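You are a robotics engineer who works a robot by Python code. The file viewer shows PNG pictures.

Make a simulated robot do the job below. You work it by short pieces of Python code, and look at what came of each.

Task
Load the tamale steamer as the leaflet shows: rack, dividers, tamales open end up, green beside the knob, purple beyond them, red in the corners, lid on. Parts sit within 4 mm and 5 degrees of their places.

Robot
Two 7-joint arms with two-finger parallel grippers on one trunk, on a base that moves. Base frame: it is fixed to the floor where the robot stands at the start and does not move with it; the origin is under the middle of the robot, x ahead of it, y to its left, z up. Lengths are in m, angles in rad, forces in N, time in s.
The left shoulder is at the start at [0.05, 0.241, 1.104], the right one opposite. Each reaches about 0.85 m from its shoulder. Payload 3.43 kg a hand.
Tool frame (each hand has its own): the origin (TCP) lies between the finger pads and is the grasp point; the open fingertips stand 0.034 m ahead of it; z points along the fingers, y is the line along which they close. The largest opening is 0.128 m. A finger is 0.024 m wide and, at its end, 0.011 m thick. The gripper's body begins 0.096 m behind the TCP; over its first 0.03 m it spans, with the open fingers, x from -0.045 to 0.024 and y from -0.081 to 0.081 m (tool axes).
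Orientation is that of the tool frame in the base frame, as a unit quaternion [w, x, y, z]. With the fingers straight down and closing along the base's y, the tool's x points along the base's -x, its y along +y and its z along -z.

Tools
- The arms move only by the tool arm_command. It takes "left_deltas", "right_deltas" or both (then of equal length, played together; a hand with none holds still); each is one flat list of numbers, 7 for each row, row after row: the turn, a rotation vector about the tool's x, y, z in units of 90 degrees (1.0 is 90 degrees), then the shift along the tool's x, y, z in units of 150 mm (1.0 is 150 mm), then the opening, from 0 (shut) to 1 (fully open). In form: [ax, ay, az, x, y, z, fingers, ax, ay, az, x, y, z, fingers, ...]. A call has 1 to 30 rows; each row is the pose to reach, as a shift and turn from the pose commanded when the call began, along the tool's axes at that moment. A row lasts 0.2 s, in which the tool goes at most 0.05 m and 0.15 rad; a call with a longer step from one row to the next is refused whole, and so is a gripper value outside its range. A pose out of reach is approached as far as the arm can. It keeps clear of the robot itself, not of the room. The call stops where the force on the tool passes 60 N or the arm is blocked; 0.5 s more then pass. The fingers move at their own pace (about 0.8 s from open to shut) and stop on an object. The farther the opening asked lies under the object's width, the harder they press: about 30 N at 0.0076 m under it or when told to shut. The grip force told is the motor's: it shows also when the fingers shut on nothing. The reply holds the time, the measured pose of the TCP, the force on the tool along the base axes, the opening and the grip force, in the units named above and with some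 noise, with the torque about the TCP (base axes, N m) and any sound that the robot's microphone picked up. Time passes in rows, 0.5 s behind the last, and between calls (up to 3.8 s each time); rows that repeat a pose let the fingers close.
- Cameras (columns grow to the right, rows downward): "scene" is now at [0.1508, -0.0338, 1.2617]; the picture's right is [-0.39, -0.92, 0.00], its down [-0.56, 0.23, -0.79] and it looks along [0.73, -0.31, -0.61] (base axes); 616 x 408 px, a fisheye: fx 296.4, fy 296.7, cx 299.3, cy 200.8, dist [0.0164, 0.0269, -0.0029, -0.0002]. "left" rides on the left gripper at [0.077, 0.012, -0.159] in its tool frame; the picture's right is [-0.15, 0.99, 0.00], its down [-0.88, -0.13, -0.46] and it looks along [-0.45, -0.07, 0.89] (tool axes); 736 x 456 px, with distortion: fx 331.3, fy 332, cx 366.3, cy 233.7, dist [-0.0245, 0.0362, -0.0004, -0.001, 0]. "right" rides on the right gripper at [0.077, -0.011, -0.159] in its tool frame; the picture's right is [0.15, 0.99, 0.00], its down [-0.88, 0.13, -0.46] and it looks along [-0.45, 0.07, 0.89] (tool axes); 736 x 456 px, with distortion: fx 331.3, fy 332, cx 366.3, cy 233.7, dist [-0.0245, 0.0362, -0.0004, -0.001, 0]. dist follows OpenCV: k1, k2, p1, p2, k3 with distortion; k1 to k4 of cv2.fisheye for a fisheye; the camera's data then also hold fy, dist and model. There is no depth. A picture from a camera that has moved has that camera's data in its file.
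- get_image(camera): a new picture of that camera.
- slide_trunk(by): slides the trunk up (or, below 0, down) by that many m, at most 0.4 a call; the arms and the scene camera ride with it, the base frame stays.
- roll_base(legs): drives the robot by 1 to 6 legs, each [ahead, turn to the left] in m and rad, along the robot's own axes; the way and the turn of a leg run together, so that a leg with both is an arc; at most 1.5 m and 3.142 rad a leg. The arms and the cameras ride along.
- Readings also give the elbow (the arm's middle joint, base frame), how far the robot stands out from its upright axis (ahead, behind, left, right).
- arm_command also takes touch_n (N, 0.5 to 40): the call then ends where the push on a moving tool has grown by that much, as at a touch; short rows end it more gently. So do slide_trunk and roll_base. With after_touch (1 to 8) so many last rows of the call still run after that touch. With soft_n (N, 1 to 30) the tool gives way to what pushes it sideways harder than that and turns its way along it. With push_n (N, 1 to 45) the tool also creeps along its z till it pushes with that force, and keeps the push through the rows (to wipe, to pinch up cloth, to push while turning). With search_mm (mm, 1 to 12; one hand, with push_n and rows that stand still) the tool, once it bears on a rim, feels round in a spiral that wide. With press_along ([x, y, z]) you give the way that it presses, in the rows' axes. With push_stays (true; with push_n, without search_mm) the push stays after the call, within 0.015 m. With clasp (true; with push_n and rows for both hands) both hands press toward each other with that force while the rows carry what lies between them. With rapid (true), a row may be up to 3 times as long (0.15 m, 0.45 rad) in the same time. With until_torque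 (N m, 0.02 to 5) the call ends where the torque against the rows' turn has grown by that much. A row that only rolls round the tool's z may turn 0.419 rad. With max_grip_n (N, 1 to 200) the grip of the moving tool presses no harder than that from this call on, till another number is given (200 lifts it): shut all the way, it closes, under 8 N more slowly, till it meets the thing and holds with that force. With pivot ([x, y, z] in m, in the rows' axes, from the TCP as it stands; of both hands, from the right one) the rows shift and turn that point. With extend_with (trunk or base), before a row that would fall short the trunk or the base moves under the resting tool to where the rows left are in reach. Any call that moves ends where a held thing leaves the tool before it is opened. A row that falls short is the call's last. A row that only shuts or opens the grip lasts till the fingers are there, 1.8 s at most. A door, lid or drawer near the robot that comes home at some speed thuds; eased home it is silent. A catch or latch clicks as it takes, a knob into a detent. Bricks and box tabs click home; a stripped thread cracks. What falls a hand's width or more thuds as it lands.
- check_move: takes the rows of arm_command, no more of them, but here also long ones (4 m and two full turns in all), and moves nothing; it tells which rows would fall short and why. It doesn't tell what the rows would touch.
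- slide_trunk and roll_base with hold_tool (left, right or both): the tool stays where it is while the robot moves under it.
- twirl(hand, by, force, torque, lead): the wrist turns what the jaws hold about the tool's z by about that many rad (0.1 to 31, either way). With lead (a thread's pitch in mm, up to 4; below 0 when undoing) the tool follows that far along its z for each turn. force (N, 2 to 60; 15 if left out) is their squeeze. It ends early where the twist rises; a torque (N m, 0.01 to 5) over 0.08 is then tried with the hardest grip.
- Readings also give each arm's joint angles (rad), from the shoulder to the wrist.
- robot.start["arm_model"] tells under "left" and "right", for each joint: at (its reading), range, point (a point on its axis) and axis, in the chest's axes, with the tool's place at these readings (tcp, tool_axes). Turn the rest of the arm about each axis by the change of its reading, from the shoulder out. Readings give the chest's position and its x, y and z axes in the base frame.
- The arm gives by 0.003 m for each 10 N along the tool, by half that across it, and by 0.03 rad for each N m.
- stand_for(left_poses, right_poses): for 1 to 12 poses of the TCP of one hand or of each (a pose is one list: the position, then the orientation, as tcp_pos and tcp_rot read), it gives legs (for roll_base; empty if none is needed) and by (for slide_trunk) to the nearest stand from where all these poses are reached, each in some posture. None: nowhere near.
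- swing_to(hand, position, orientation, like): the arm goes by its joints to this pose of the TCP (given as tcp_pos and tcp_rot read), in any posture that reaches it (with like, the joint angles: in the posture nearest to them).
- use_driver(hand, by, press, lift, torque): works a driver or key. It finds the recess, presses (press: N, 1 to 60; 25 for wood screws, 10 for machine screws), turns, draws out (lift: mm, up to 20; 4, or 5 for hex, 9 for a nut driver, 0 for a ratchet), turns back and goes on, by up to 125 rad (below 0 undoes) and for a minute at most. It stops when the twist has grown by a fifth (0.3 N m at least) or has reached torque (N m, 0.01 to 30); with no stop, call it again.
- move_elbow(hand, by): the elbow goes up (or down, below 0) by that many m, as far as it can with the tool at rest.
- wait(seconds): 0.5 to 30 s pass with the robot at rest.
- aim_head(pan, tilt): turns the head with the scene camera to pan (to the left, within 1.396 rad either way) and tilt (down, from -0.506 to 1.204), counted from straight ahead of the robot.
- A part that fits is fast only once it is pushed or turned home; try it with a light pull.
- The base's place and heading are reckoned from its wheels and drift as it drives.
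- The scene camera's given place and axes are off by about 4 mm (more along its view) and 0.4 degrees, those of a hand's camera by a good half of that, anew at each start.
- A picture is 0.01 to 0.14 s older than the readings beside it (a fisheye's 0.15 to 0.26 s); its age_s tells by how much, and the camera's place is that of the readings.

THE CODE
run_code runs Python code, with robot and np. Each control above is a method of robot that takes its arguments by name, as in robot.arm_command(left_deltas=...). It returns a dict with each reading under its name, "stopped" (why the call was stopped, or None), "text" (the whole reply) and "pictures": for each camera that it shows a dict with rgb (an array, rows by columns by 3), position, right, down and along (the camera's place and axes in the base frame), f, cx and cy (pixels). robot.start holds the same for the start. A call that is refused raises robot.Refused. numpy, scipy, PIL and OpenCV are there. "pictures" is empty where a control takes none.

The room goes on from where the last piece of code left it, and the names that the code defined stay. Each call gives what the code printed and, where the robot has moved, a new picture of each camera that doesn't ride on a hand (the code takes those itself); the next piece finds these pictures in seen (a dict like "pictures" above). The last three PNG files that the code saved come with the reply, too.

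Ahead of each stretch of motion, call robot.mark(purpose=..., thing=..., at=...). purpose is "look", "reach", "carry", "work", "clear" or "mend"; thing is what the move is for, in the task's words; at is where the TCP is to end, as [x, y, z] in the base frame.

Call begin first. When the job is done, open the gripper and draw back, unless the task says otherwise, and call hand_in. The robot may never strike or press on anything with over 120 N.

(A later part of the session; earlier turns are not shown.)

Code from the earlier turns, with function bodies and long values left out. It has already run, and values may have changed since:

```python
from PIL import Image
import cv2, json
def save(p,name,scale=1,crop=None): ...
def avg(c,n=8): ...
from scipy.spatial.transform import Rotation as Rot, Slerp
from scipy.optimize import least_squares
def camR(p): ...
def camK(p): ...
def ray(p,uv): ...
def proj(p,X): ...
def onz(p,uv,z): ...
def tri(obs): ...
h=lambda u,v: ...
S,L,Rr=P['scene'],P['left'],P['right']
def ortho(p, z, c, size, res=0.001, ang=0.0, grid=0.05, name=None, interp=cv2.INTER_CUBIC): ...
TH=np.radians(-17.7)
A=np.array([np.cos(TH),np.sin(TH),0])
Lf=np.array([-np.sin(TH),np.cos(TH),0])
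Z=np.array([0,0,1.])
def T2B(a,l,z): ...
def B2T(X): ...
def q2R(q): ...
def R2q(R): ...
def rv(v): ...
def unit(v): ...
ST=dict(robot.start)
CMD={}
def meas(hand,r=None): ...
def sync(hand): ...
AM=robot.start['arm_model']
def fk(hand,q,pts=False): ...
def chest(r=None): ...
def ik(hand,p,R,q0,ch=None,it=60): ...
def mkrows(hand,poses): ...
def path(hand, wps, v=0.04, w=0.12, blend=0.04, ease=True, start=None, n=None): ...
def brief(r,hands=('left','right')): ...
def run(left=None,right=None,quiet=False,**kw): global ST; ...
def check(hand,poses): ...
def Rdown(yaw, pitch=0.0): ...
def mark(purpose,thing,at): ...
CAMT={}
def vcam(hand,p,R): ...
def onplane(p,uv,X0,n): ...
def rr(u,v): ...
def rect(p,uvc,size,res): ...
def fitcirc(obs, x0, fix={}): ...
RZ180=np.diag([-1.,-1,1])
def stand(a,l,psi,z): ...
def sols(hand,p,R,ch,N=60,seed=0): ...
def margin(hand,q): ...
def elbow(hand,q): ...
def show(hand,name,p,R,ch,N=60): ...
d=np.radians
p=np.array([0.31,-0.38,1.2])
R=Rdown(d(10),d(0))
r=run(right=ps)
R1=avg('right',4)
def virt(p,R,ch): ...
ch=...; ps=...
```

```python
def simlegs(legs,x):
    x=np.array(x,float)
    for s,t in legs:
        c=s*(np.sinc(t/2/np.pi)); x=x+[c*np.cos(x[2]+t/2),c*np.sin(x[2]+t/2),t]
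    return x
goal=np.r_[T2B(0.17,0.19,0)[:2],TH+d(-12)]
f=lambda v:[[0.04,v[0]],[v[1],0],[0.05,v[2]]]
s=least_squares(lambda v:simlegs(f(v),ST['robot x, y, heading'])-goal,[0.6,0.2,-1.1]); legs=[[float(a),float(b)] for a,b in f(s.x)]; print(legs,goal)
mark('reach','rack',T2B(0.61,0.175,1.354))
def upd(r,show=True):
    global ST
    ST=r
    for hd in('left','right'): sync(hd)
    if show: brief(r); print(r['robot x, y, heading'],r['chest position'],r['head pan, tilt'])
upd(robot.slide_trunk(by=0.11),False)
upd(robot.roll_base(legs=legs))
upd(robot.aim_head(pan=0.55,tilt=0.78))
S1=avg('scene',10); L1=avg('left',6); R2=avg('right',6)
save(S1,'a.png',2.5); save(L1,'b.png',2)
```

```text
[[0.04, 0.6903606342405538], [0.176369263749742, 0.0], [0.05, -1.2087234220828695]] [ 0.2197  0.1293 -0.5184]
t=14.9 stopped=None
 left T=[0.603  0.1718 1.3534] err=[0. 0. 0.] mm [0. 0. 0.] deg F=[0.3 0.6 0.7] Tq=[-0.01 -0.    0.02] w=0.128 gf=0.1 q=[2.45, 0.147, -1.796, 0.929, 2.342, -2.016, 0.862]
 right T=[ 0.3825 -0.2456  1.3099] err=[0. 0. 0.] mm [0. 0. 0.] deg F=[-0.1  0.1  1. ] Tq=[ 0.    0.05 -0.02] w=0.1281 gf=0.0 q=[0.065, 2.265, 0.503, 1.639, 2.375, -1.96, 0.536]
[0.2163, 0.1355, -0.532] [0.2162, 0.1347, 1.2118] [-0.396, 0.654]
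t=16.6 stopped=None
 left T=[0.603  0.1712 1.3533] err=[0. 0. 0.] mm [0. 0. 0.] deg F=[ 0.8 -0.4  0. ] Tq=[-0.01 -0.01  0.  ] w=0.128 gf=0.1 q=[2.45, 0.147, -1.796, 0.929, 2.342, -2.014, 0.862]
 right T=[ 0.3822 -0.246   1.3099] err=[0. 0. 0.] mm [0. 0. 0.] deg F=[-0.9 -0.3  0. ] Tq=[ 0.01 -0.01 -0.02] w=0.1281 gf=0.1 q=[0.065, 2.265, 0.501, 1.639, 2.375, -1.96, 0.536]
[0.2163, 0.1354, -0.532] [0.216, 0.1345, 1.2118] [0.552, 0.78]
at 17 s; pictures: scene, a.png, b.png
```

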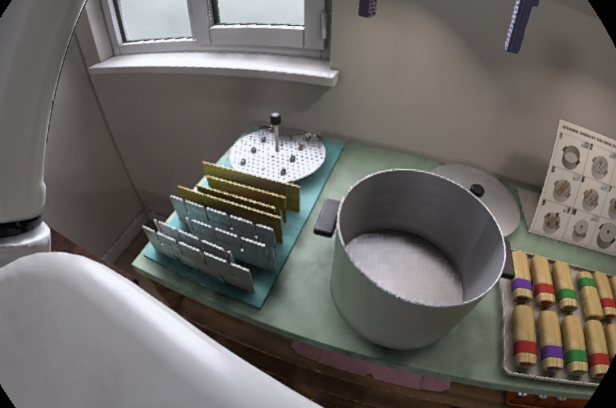

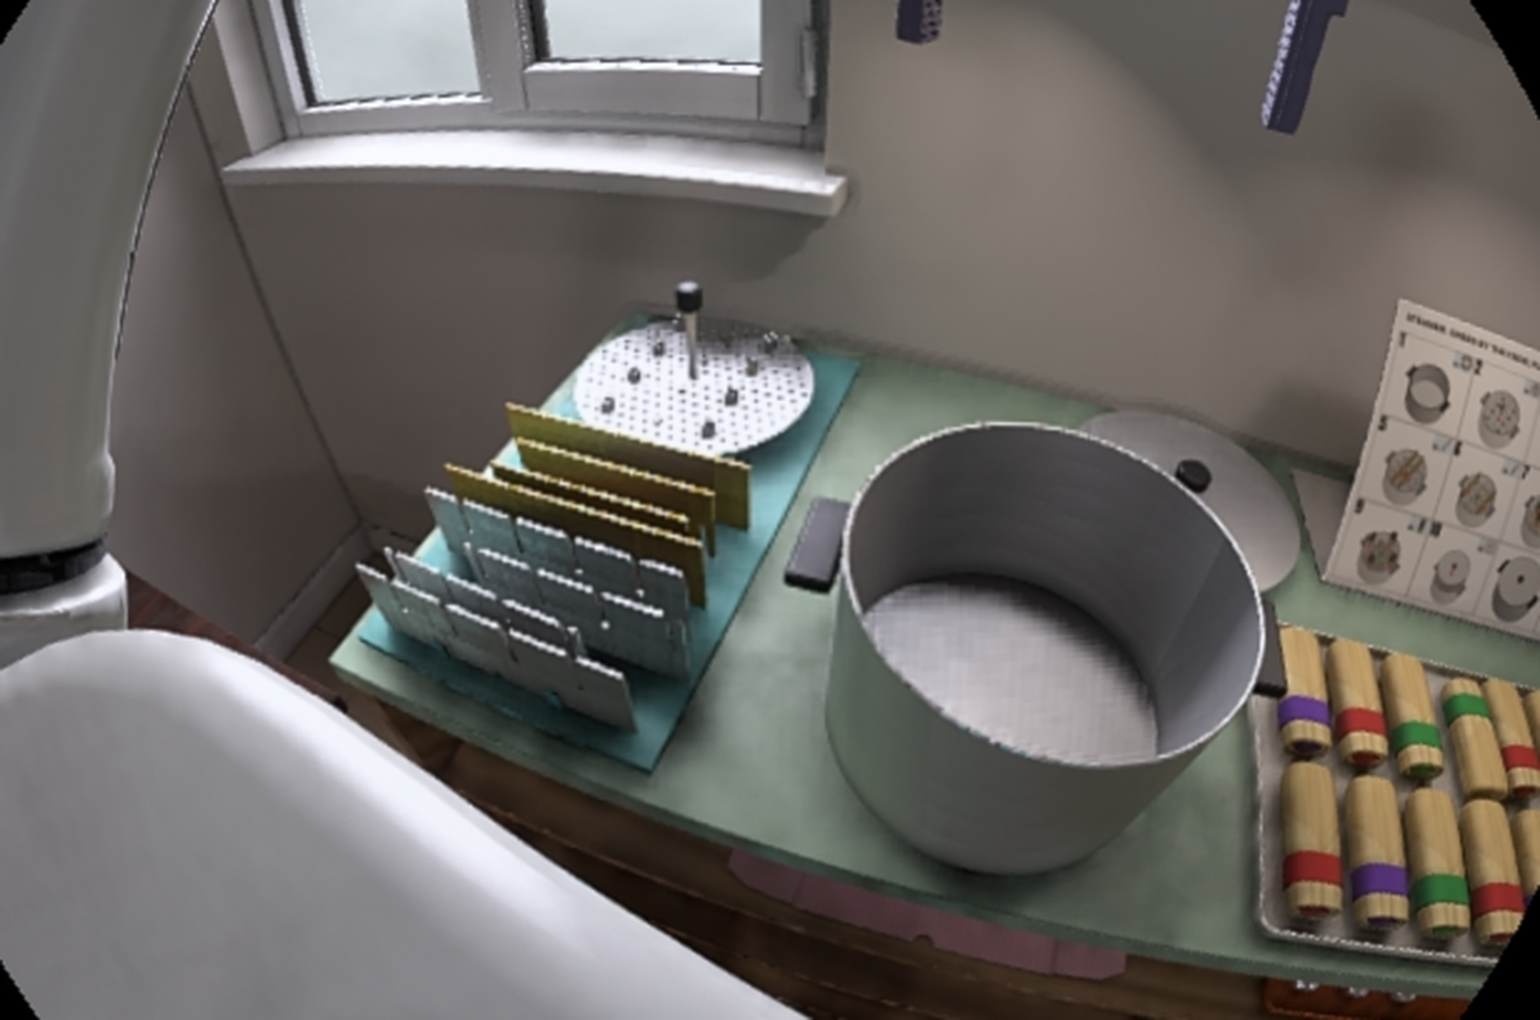

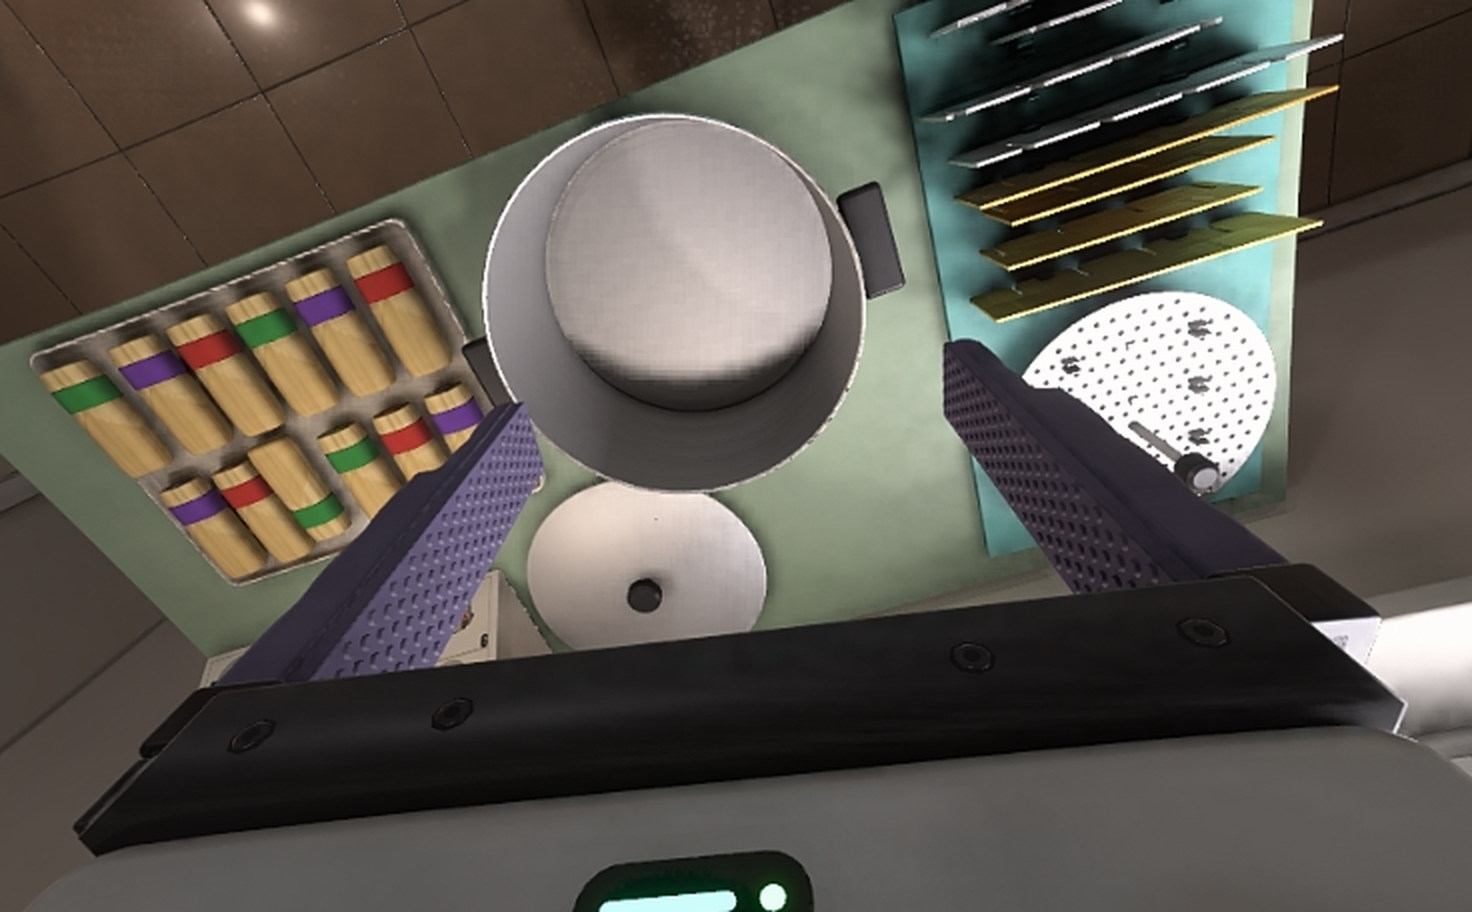

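```python
g=lambda u,v:((u+.5)/2.5-.5,(v+.5)/2.5-.5)
from scipy.ndimage import map_coordinates, gaussian_filter1d
def gray(p): return np.asarray(p['rgb']).astype(float).mean(2)
def samp(G,uv): return map_coordinates(G,[uv[...,1],uv[...,0]],order=3,mode='nearest')
rimS=[g(*u) for u in[(843,545),(870,480),(930,438),(1010,424),(1100,440),(1180,486),(1240,560),(1264,630),(1240,705),(1170,757),(1100,765),(1000,742),(910,685),(860,615)]]
rimL=[h(*u) for u in[(484,295),(510,203),(580,133),(670,114),(760,143),(830,208),(865,300),(845,395),(780,465),(680,491),(590,472),(510,385)]]
x,e=fitcirc([(S1,rimS),(L1,rimL)],[0.654,-0.083,1.025,0.138]); print('pot',x,e,B2T(x[:3]))
for nm,a,b in[('knob top',g(688,287),h(1204,478)),('post foot',g(693,378),h(1132,424)),('lid knob',g(1193,470),h(644,597)),('handleL near',g(785,573),h(878,183)),('handleL far',g(816,497),h(905,287)),
              ('clip near-left',g(608,404),h(1198,326)),('clip near-right',g(709,429),h(1070,364)),('clip 2 left',g(634,375),h(1197,384)),('clip 3 left',g(658,347),h(1198,436)),('brass far R',g(750,465),h(998,321)),('brass far L',g(507,403),h(1324,224)),('stand BR',g(860,358),h(990,556))]:
    X,e=tri([(S1,a),(L1,b)]); print(nm,B2T(X),e)
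X,e=tri([(S1,g(843,182)),(S,h(329,155))]); print('sill corner',B2T(X),e)
a=ortho(L1,1.022,T2B(0.648,0.12,0),(0.4,0.32),0.0004,TH,0.02); b=ortho(S1,1.022,T2B(0.648,0.12,0),(0.4,0.32),0.0004,TH,0.02)
Image.fromarray(np.vstack([a,b])).save('a.png'); save(R2,'b.png',2)
```

```text
pot [ 0.6399 -0.0877  1.033   0.1375] 1.0117836591928717 [0.6363 0.111  1.033 ]
knob top [0.9372 0.4848 0.9969] [0.0023, 0.0023]
post foot [0.9327 0.4826 0.8846] [0.002, 0.002]
lid knob [ 0.9373 -0.0686  0.9063] [0.0008, 0.0008]
handleL near [0.5998 0.2803 1.0039] [0.0018, 0.0018]
handleL far [0.6796 0.2811 0.9962] [0.0017, 0.0017]
clip near-left [0.8423 0.5421 0.9003] [0.003, 0.003]
clip near-right [0.8364 0.4262 0.9   ] [0.0023, 0.0023]
clip 2 left [0.9054 0.5418 0.8947] [0.0022, 0.0022]
clip 3 left [0.9634 0.5384 0.8963] [0.0021, 0.0021]
brass far R [0.7523 0.3561 0.9439] [0.0032, 0.0032]
brass far L [0.7735 0.618  0.9359] [0.0043, 0.0043]
stand BR [1.0537 0.3165 0.8713] [0.001, 0.001]
sill corner [1.0927 0.3627 1.0698] [0.0044, 0.0044]
at 17 s; pictures: a.png, b.png
```

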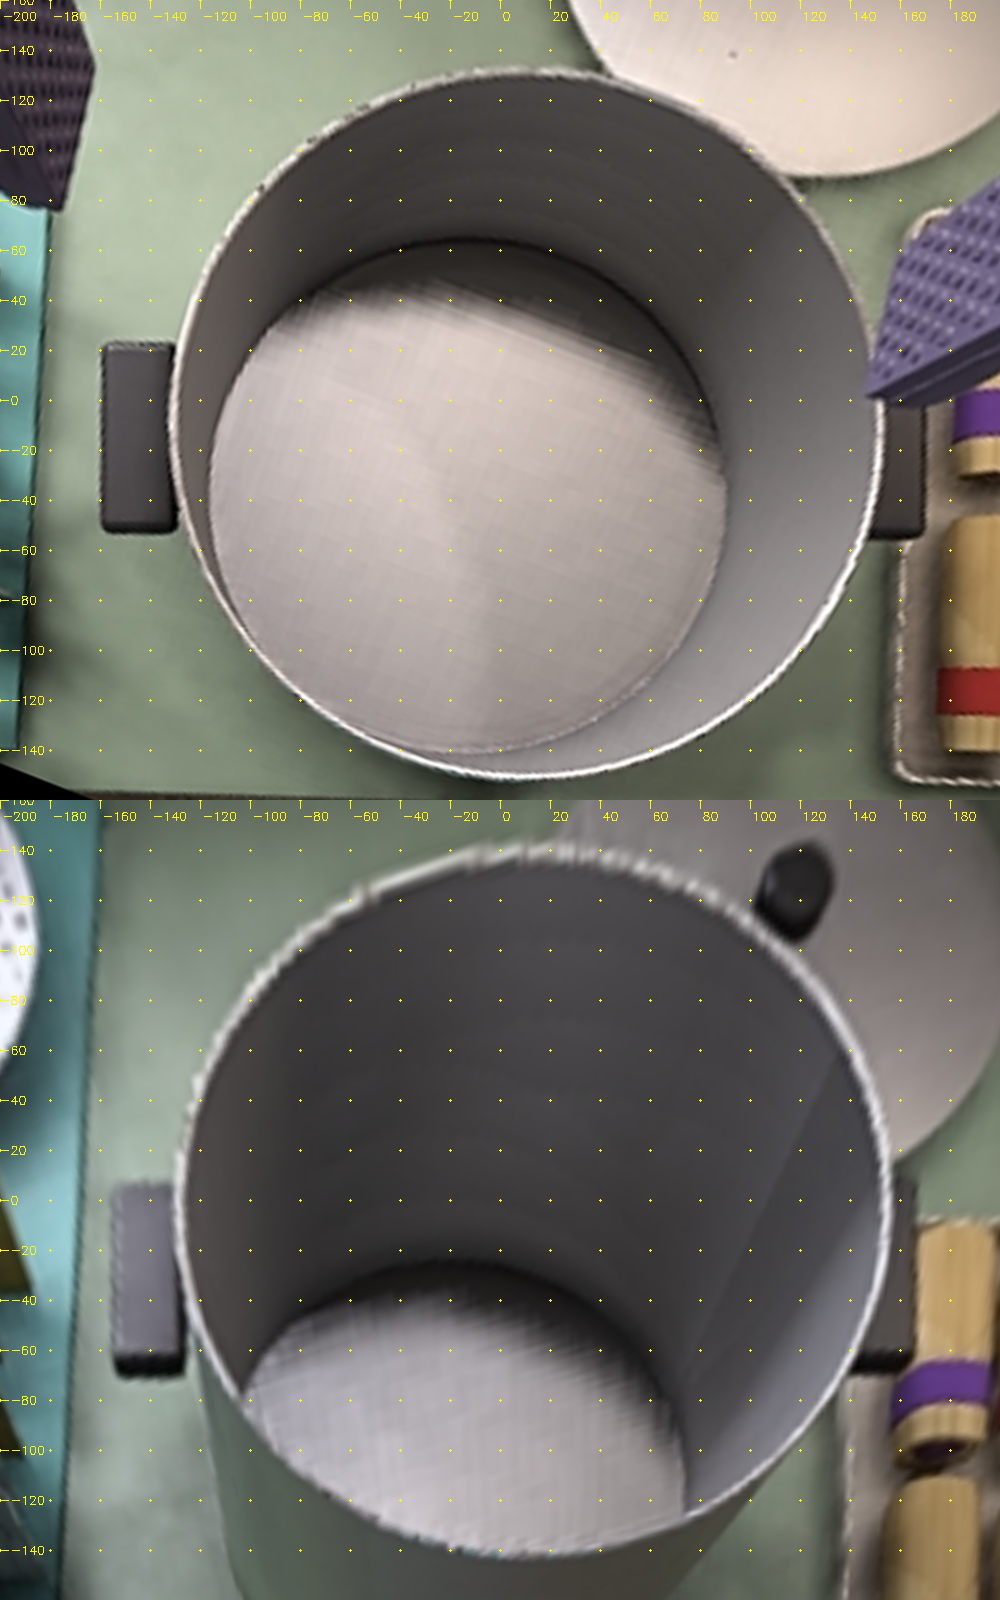

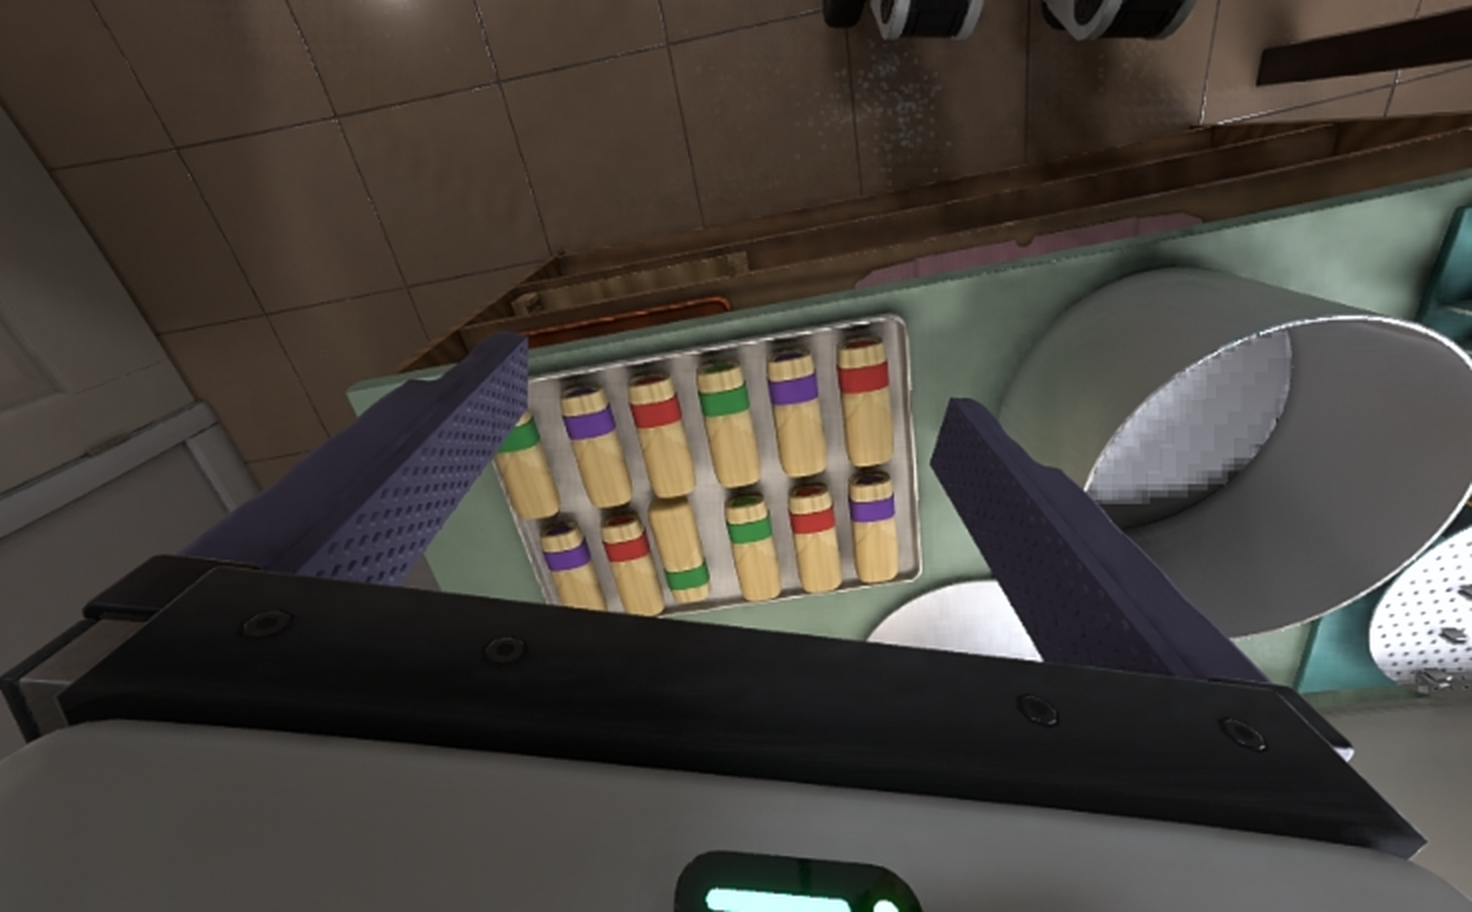

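```python
p=T2B(0.84,0.483,1.11);R=Rdown(d(-2),d(20))
mark('reach','rack',T2B(0.935,0.483,0.99))
ps=path('left',[(p,R,1)])
print(len(ps),check('left',ps))
r=run(left=ps)
L2=avg('left',6); save(L2,'a.png',2)
ortho(L2,0.885,T2B(0.934,0.483,0),(0.32,0.32),0.0003,TH,0.02,'b.png');
```

```text
13 every row is in reach
t=19.7 stopped=None
 left T=[0.8417 0.4831 1.1111] err=[1.7 0.1 1.1] mm [-0.13 -0.01 -0.09] deg F=[-0.7 -0.3  0.4] Tq=[-0.02  0.03  0.  ] w=0.128 gf=0.0 q=[2.131, 0.935, -2.073, 1.278, 1.735, -1.316, 0.475]
  left joints allow a turn about the tool's z of: [3.491, -2.618]
at 20 s; pictures: scene, a.png, b.png
```

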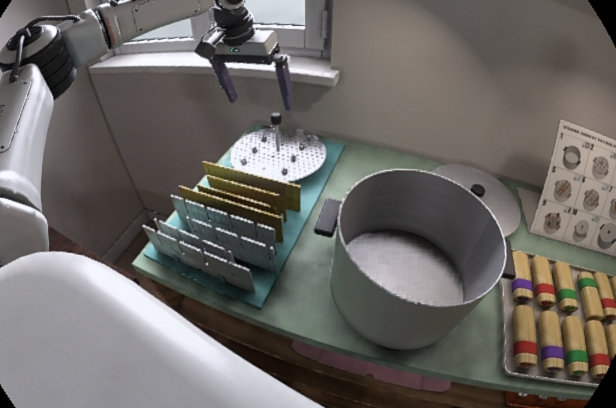

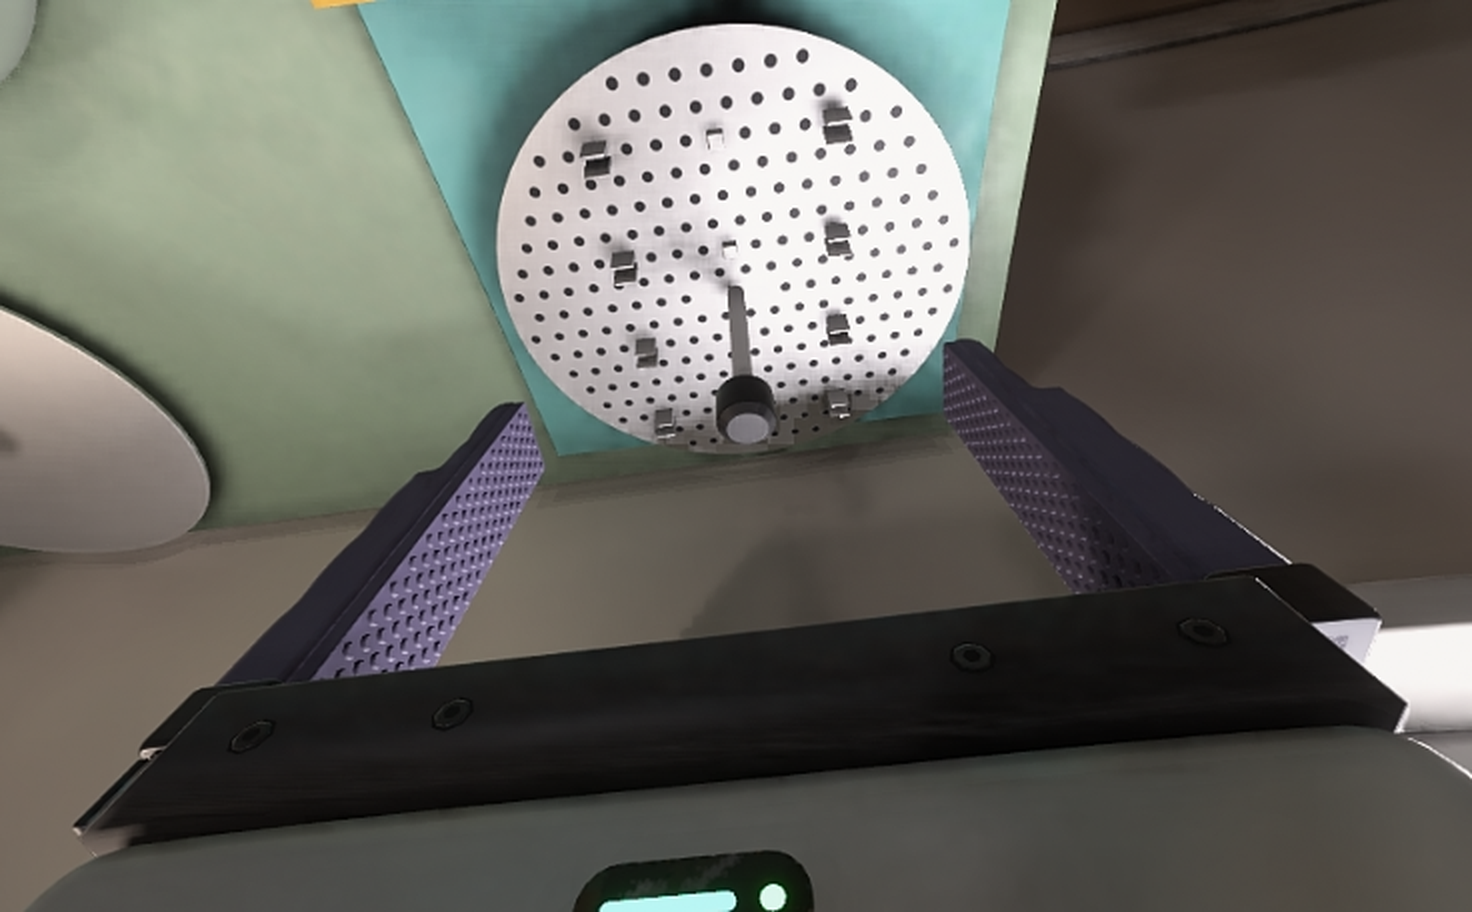

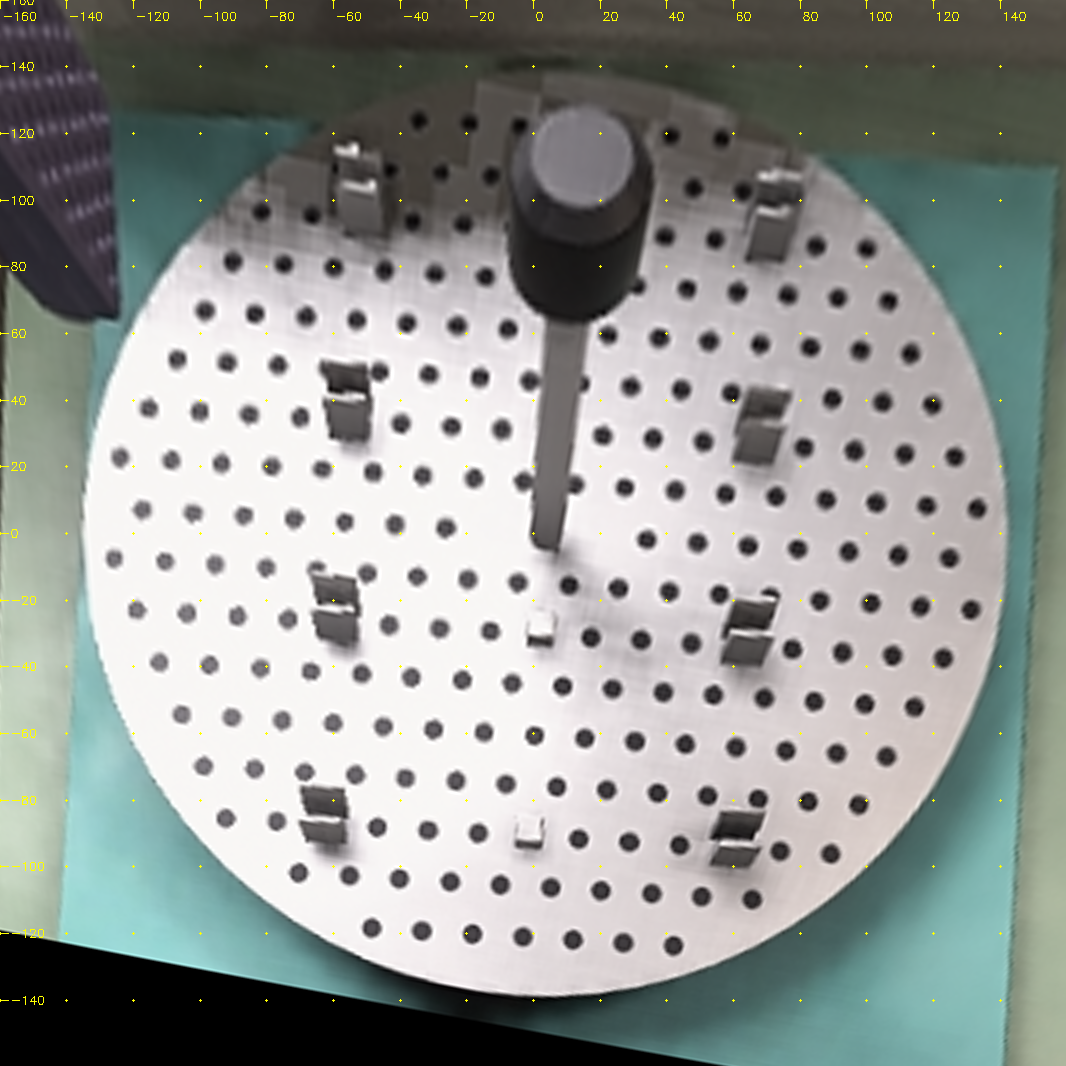

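```python
from scipy import ndimage as ndi
GRID=np.array([(i+0.5*(j%2),j) for j in range(-9,10) for i in range(-10,10)],float)
GRID=GRID[(np.hypot(*GRID.T)<8.75)&(np.hypot(*GRID.T)>1.05)]
def rackpts(x,XY,s=0.015,z=0.):
    # x: a,l,z,yaw,(tilt about a, tilt about l); XY in rack axes (a-like, l-like)
    R=rv(Z*TH)@rv([x[4],x[5],0] if len(x)>4 else [0,0,0])@rv(Z*x[3])
    XY=np.array(XY,float).reshape(-1,np.shape(XY)[-1])
    if XY.shape[1]==2: XY=np.c_[XY,np.full(len(XY),z)]
    return T2B(*x[:3])+XY@R.T
def dots(p,x,s=0.015,tol=0.003,dbg=None,minc=0.25):
    res=0.0003; N=1000
    uu,vv=np.meshgrid((np.arange(N)-N/2)*res,(np.arange(N)-N/2)*res)
    uv=proj(p,rackpts(x,np.c_[vv.ravel(),uu.ravel()])).reshape(N,N,2).astype(np.float32)
    G=cv2.remap(gray(p).astype(np.float32),uv[...,0],uv[...,1],cv2.INTER_CUBIC)
    bg=cv2.morphologyEx(cv2.GaussianBlur(G,(0,0),1.5),cv2.MORPH_CLOSE,cv2.getStructuringElement(cv2.MORPH_ELLIPSE,(31,31)))
    D=np.clip((bg-G)/(bg+5),0,1); lab,n=ndi.label(D>minc); out=[]
    for k,sl in enumerate(ndi.find_objects(lab)):
        m=lab[sl]==k+1; ar=m.sum()*res*res*1e6; hh,ww=m.shape
        if not(12<ar<38 and 0.72<hh/ww<1.4 and m.sum()>0.68*hh*ww): continue
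        w=(D[sl]-minc)*m; cy,cx=ndi.center_of_mass(w); q=np.array([(sl[0].start+cy-N/2)*res,(sl[1].start+cx-N/2)*res])
        gi=np.argmin(np.linalg.norm(GRID[:,::-1]*s-q,axis=1))
        if np.linalg.norm(GRID[gi,::-1]*s-q)<tol: out.append(np.r_[GRID[gi,::-1],proj(p,rackpts(x,[q])[0])])
    return np.array(out)
def fitrack(p,Dd,x0,s=0.015,free=range(6)):
    x0=np.array(list(x0)+[0]*(6-len(x0)),float); free=list(free)
    def f(v):
        x=x0.copy(); x[free]=v; return (proj(p,rackpts(x,Dd[:,:2]*s))-Dd[:,2:]).ravel()
    r=least_squares(f,x0[free],x_scale=1e-3,loss='soft_l1',f_scale=0.2); x=x0.copy(); x[free]=r.x
    return x,float(np.sqrt(np.mean(r.fun**2)))
D2=dots(L2,[0.9335,0.4795,0.887,d(-3.3)]); x2,e=fitrack(L2,D2,[0.9335,0.4795,0.887,d(-3.3)]); print(len(D2),x2[:3],np.degrees(x2[3:]),e)
D1=dots(L1,[0.9335,0.4795,0.887,d(-3.3)],tol=0.005,minc=0.2); x1,e=fitrack(L1,D1,x2); print(len(D1),x1[:3],np.degrees(x1[3:]),e)
for s in(0.0148,0.015,0.0152,0.0155):
    print(s,fitrack(L1,D1,x2,s)[0][:3],fitrack(L2,D2,x2,s)[0][:3])
def radial(p,c,r0,angs,w=0.008,n=81):
    rs=r0+np.linspace(-w,w,n)
    X=np.stack([c+np.outer(rs,np.cos(t)*A+np.sin(t)*Lf) for t in angs]); return rs,samp(gray(p),proj(p,X.reshape(-1,3)).reshape(len(angs),n,2))
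angs=d(np.arange(60,301,20)); rs,V=radial(L2,T2B(*x2[:3]),0.137,angs)
print('rack R',rs[np.argmin(np.gradient(V,axis=1),1)])
print('knob',[B2T(tri([(L2,h(747,428)),(L1,h(1204,478))])[0])], B2T(tri([(L2,h(747,428)),(S1,g(688,287))])[0]))
save(L1,'a.png',6,(230,45,445,255))
```

```text
202 [0.9319 0.4793 0.8883] [-3.3535  0.1221 -0.0776] 0.08143051891028098
56 [0.9382 0.4888 0.878 ] [-3.3815  0.2691  0.0349] 0.07217278529431706
0.0148 [0.9328 0.485  0.8865] [0.929  0.4796 0.8929]
0.015 [0.9382 0.4888 0.878 ] [0.9319 0.4793 0.8883]
0.0152 [0.9437 0.4927 0.8696] [0.9348 0.479  0.8837]
0.0155 [0.9518 0.4985 0.8569] [0.9391 0.4786 0.8768]
rack R [0.1372 0.1376 0.138  0.1374 0.1374 0.1374 0.1374 0.1372 0.1372 0.1372 0.137  0.137  0.1368]
knob [array([0.9266, 0.4797, 1.0108])] [0.935  0.4799 0.9996]
at 20 s; pictures: a.png
```

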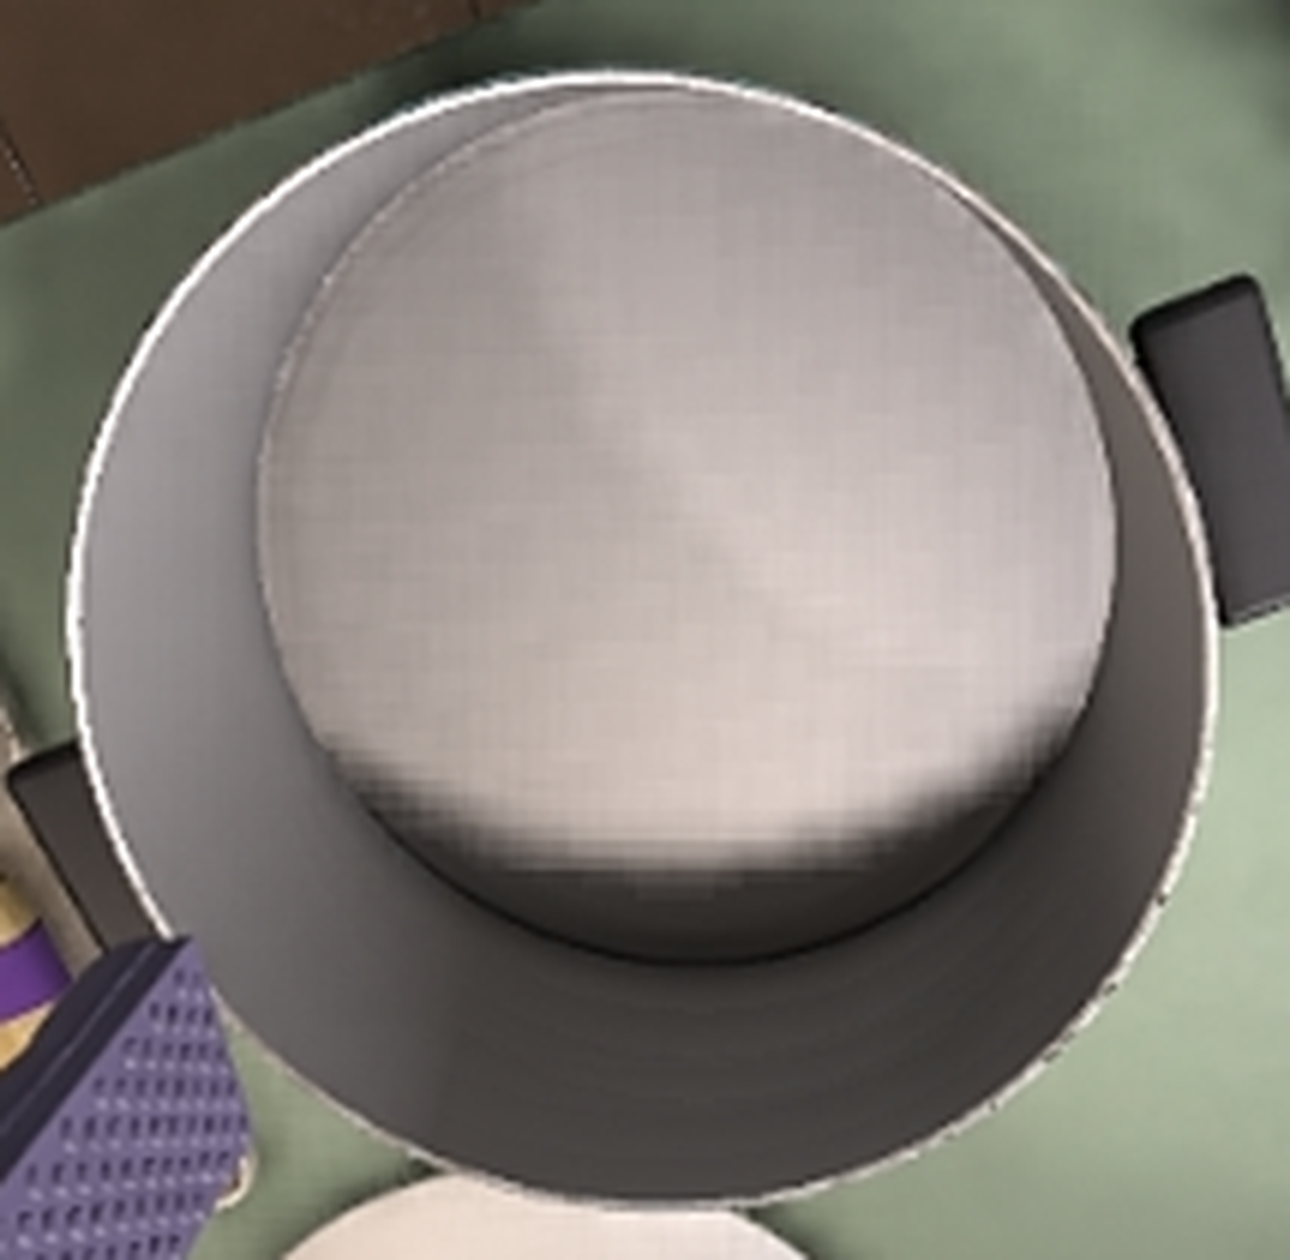

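```python
ims=[robot.get_image(camera='left')['pictures']['left'] for i in range(6)]
print(np.array([np.r_[i['position'],i['along']] for i in ims]))
def avg(c,n=8):
    ims=[robot.get_image(camera=c)['pictures'][c] for i in range(n)]
    p=dict(ims[-1]); p['rgb']=np.mean([np.asarray(i['rgb']).astype(np.float32) for i in ims],0)
    p['position']=np.mean([i['position'] for i in ims],0)
    M=Rot.from_matrix([camR(i) for i in ims]).mean().as_matrix(); p['right'],p['down'],p['along']=M.T
    if c in CMD: p['cmd']=(CMD[c][0].copy(),CMD[c][1].copy()); p['q']=ST[c+'_joint angles']; p['tcp']=meas(c)
    return p
L2=avg('left',16); D2=dots(L2,x2)
for s in(0.0144,0.0145,0.0146,0.0147):
    print(s,fitrack(L1,D1,x2,s)[0][:3],fitrack(L2,D2,x2,s)[0][:3])
SP=0.0145
xr,e=fitrack(L2,D2,x2,0.01455); print(xr)
pk=T2B(xr[0],xr[1],1.002); Rk=Rdown(xr[3],d(20))
mark('reach','rack',pk)
ps=path('left',[(pk-0.05*Rk[:,2],Rk,0.5),(pk,Rk,0.42)],v=0.03)
print(check('left',ps))
r=run(left=ps)
L3=avg('left',8); save(L3,'a.png',2)
```

```text
[[ 0.8323  0.2593  1.2342  0.6624 -0.3118 -0.6812]
 [ 0.8323  0.2593  1.2342  0.6624 -0.3118 -0.6812]
 [ 0.8323  0.2593  1.2342  0.6624 -0.3118 -0.6812]
 [ 0.8323  0.2593  1.2342  0.6624 -0.3118 -0.6812]
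 [ 0.8323  0.2593  1.2342  0.6624 -0.3118 -0.6812]
 [ 0.8323  0.2593  1.2342  0.6624 -0.3118 -0.6812]]
0.0144 [0.9219 0.4773 0.9034] [0.9232 0.4802 0.9021]
0.0145 [0.9247 0.4792 0.8992] [0.9246 0.48   0.8998]
0.0146 [0.9274 0.4811 0.8949] [0.9261 0.4799 0.8975]
0.0147 [0.9301 0.483  0.8907] [0.9275 0.4797 0.8952]
[ 0.9253  0.48    0.8987 -0.0585  0.0021 -0.0014]
every row is in reach
t=22.0 stopped=None
 left T=[0.9276 0.4784 1.0033] err=[ 2.2 -1.6  1.3] mm [-0.23 -0.06 -0.17] deg F=[-0.4 -0.1  0.4] Tq=[-0.    0.01  0.  ] w=0.0539 gf=0.1 q=[1.758, 0.674, -2.011, 0.738, 1.843, -1.122, 0.197]
  left joints allow a turn about the tool's z of: [3.142, -2.793]
at 22 s; pictures: scene, a.png
```

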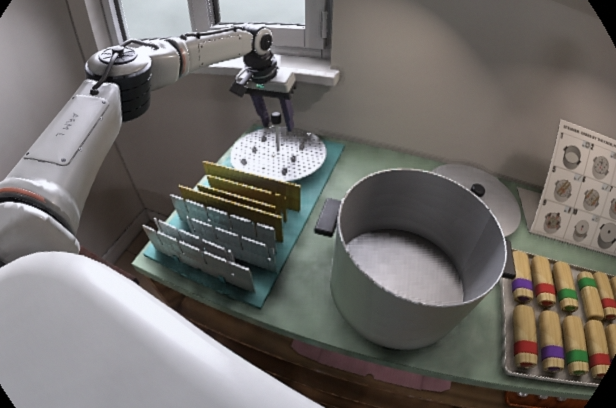

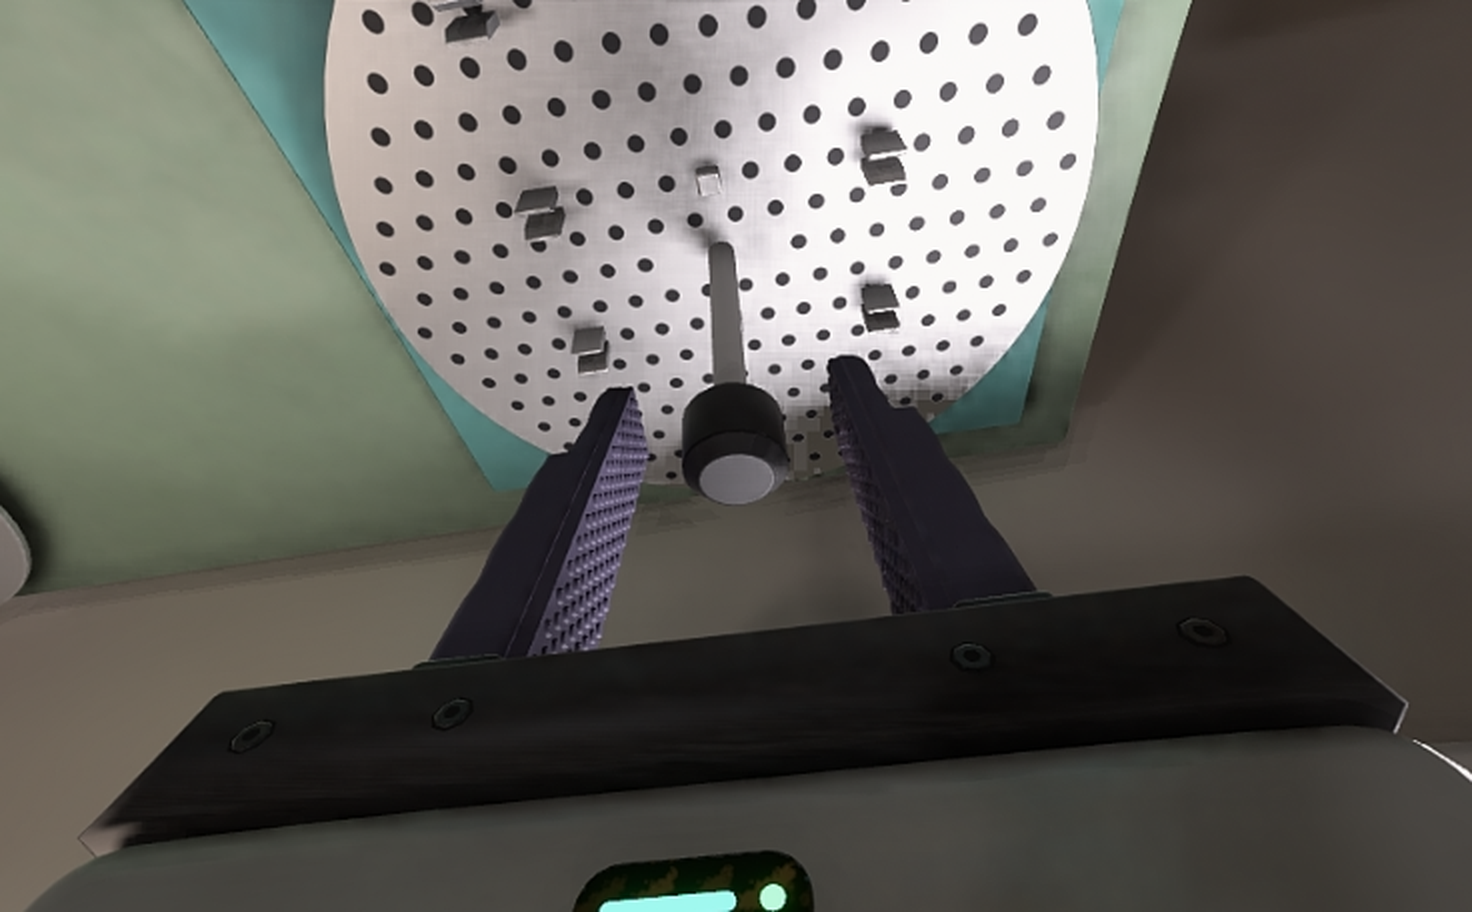

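```python
D3=dots(L3,xr,0.01455); 
for s in(0.0144,0.0145,0.0146): print(s,len(D3),fitrack(L3,D3,xr,s))
def overlay(p,polys,name=None,scale=4,crop=None,col=(0,255,0)):
    im=np.clip(np.asarray(p['rgb']),0,255).astype(np.uint8); H,W=im.shape[:2]
    x0,y0,x1,y1=crop or (0,0,W,H)
    im=cv2.resize(im[y0:y1,x0:x1],None,fx=scale,fy=scale,interpolation=cv2.INTER_CUBIC)
    for P_ in polys:
        P_=np.array(P_,float).reshape(-1,3)
        if len(P_)>1: P_=np.concatenate([np.linspace(a,b,8) for a,b in zip(P_[:-1],P_[1:])])
        uv=(proj(p,P_)-[x0,y0]+.5)*scale-.5
        if len(uv)==1: cv2.circle(im,tuple(uv[0].round().astype(int)),3,col,1)
        else: cv2.polylines(im,[(uv*16).round().astype(np.int32)],False,col,1,cv2.LINE_AA,4)
    if name: Image.fromarray(im).save(name)
    return im
def toolpose(hand,c):
    t,Rc=CAMT[hand]; R=camR(c)@Rc.T; return c['position']-R@t,R
def fingers(hand,c,w):
    p,R=toolpose(hand,c); out=[]
    for sg in(1,-1):
        out.append(p+np.array([[.012,sg*w/2,-.05],[.012,sg*w/2,.034],[-.012,sg*w/2,.034],[-.012,sg*w/2,-.05]])@R.T)
        out.append(p+np.array([[.012,sg*w/2,.034],[.012,sg*(w/2+.011),.034]])@R.T)
    return out
print(toolpose('left',L3)[0],meas('left')[0])
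a=overlay(L3,fingers('left',L3,0.0539),None,6,(260,160,500,340)); b=overlay(L2,fingers('left',L2,0.128),None,4,(190,160,550,340))
Image.fromarray(np.vstack([a,b])).save('a.png')
```

```text
0.0144 161 (array([ 0.9239,  0.4795,  0.9021, -0.0581,  0.0029, -0.0001]), 0.1595456488119147)
0.0145 161 (array([ 0.9248,  0.4793,  0.9005, -0.0581,  0.0029, -0.0001]), 0.15954564895388104)
0.0146 161 (array([ 0.9257,  0.4792,  0.899 , -0.0581,  0.0029, -0.0001]), 0.15954564884648922)
[1.0279 0.1746 1.0044] [1.0291 0.1737 1.0033]
at 22 s; pictures: a.png
```

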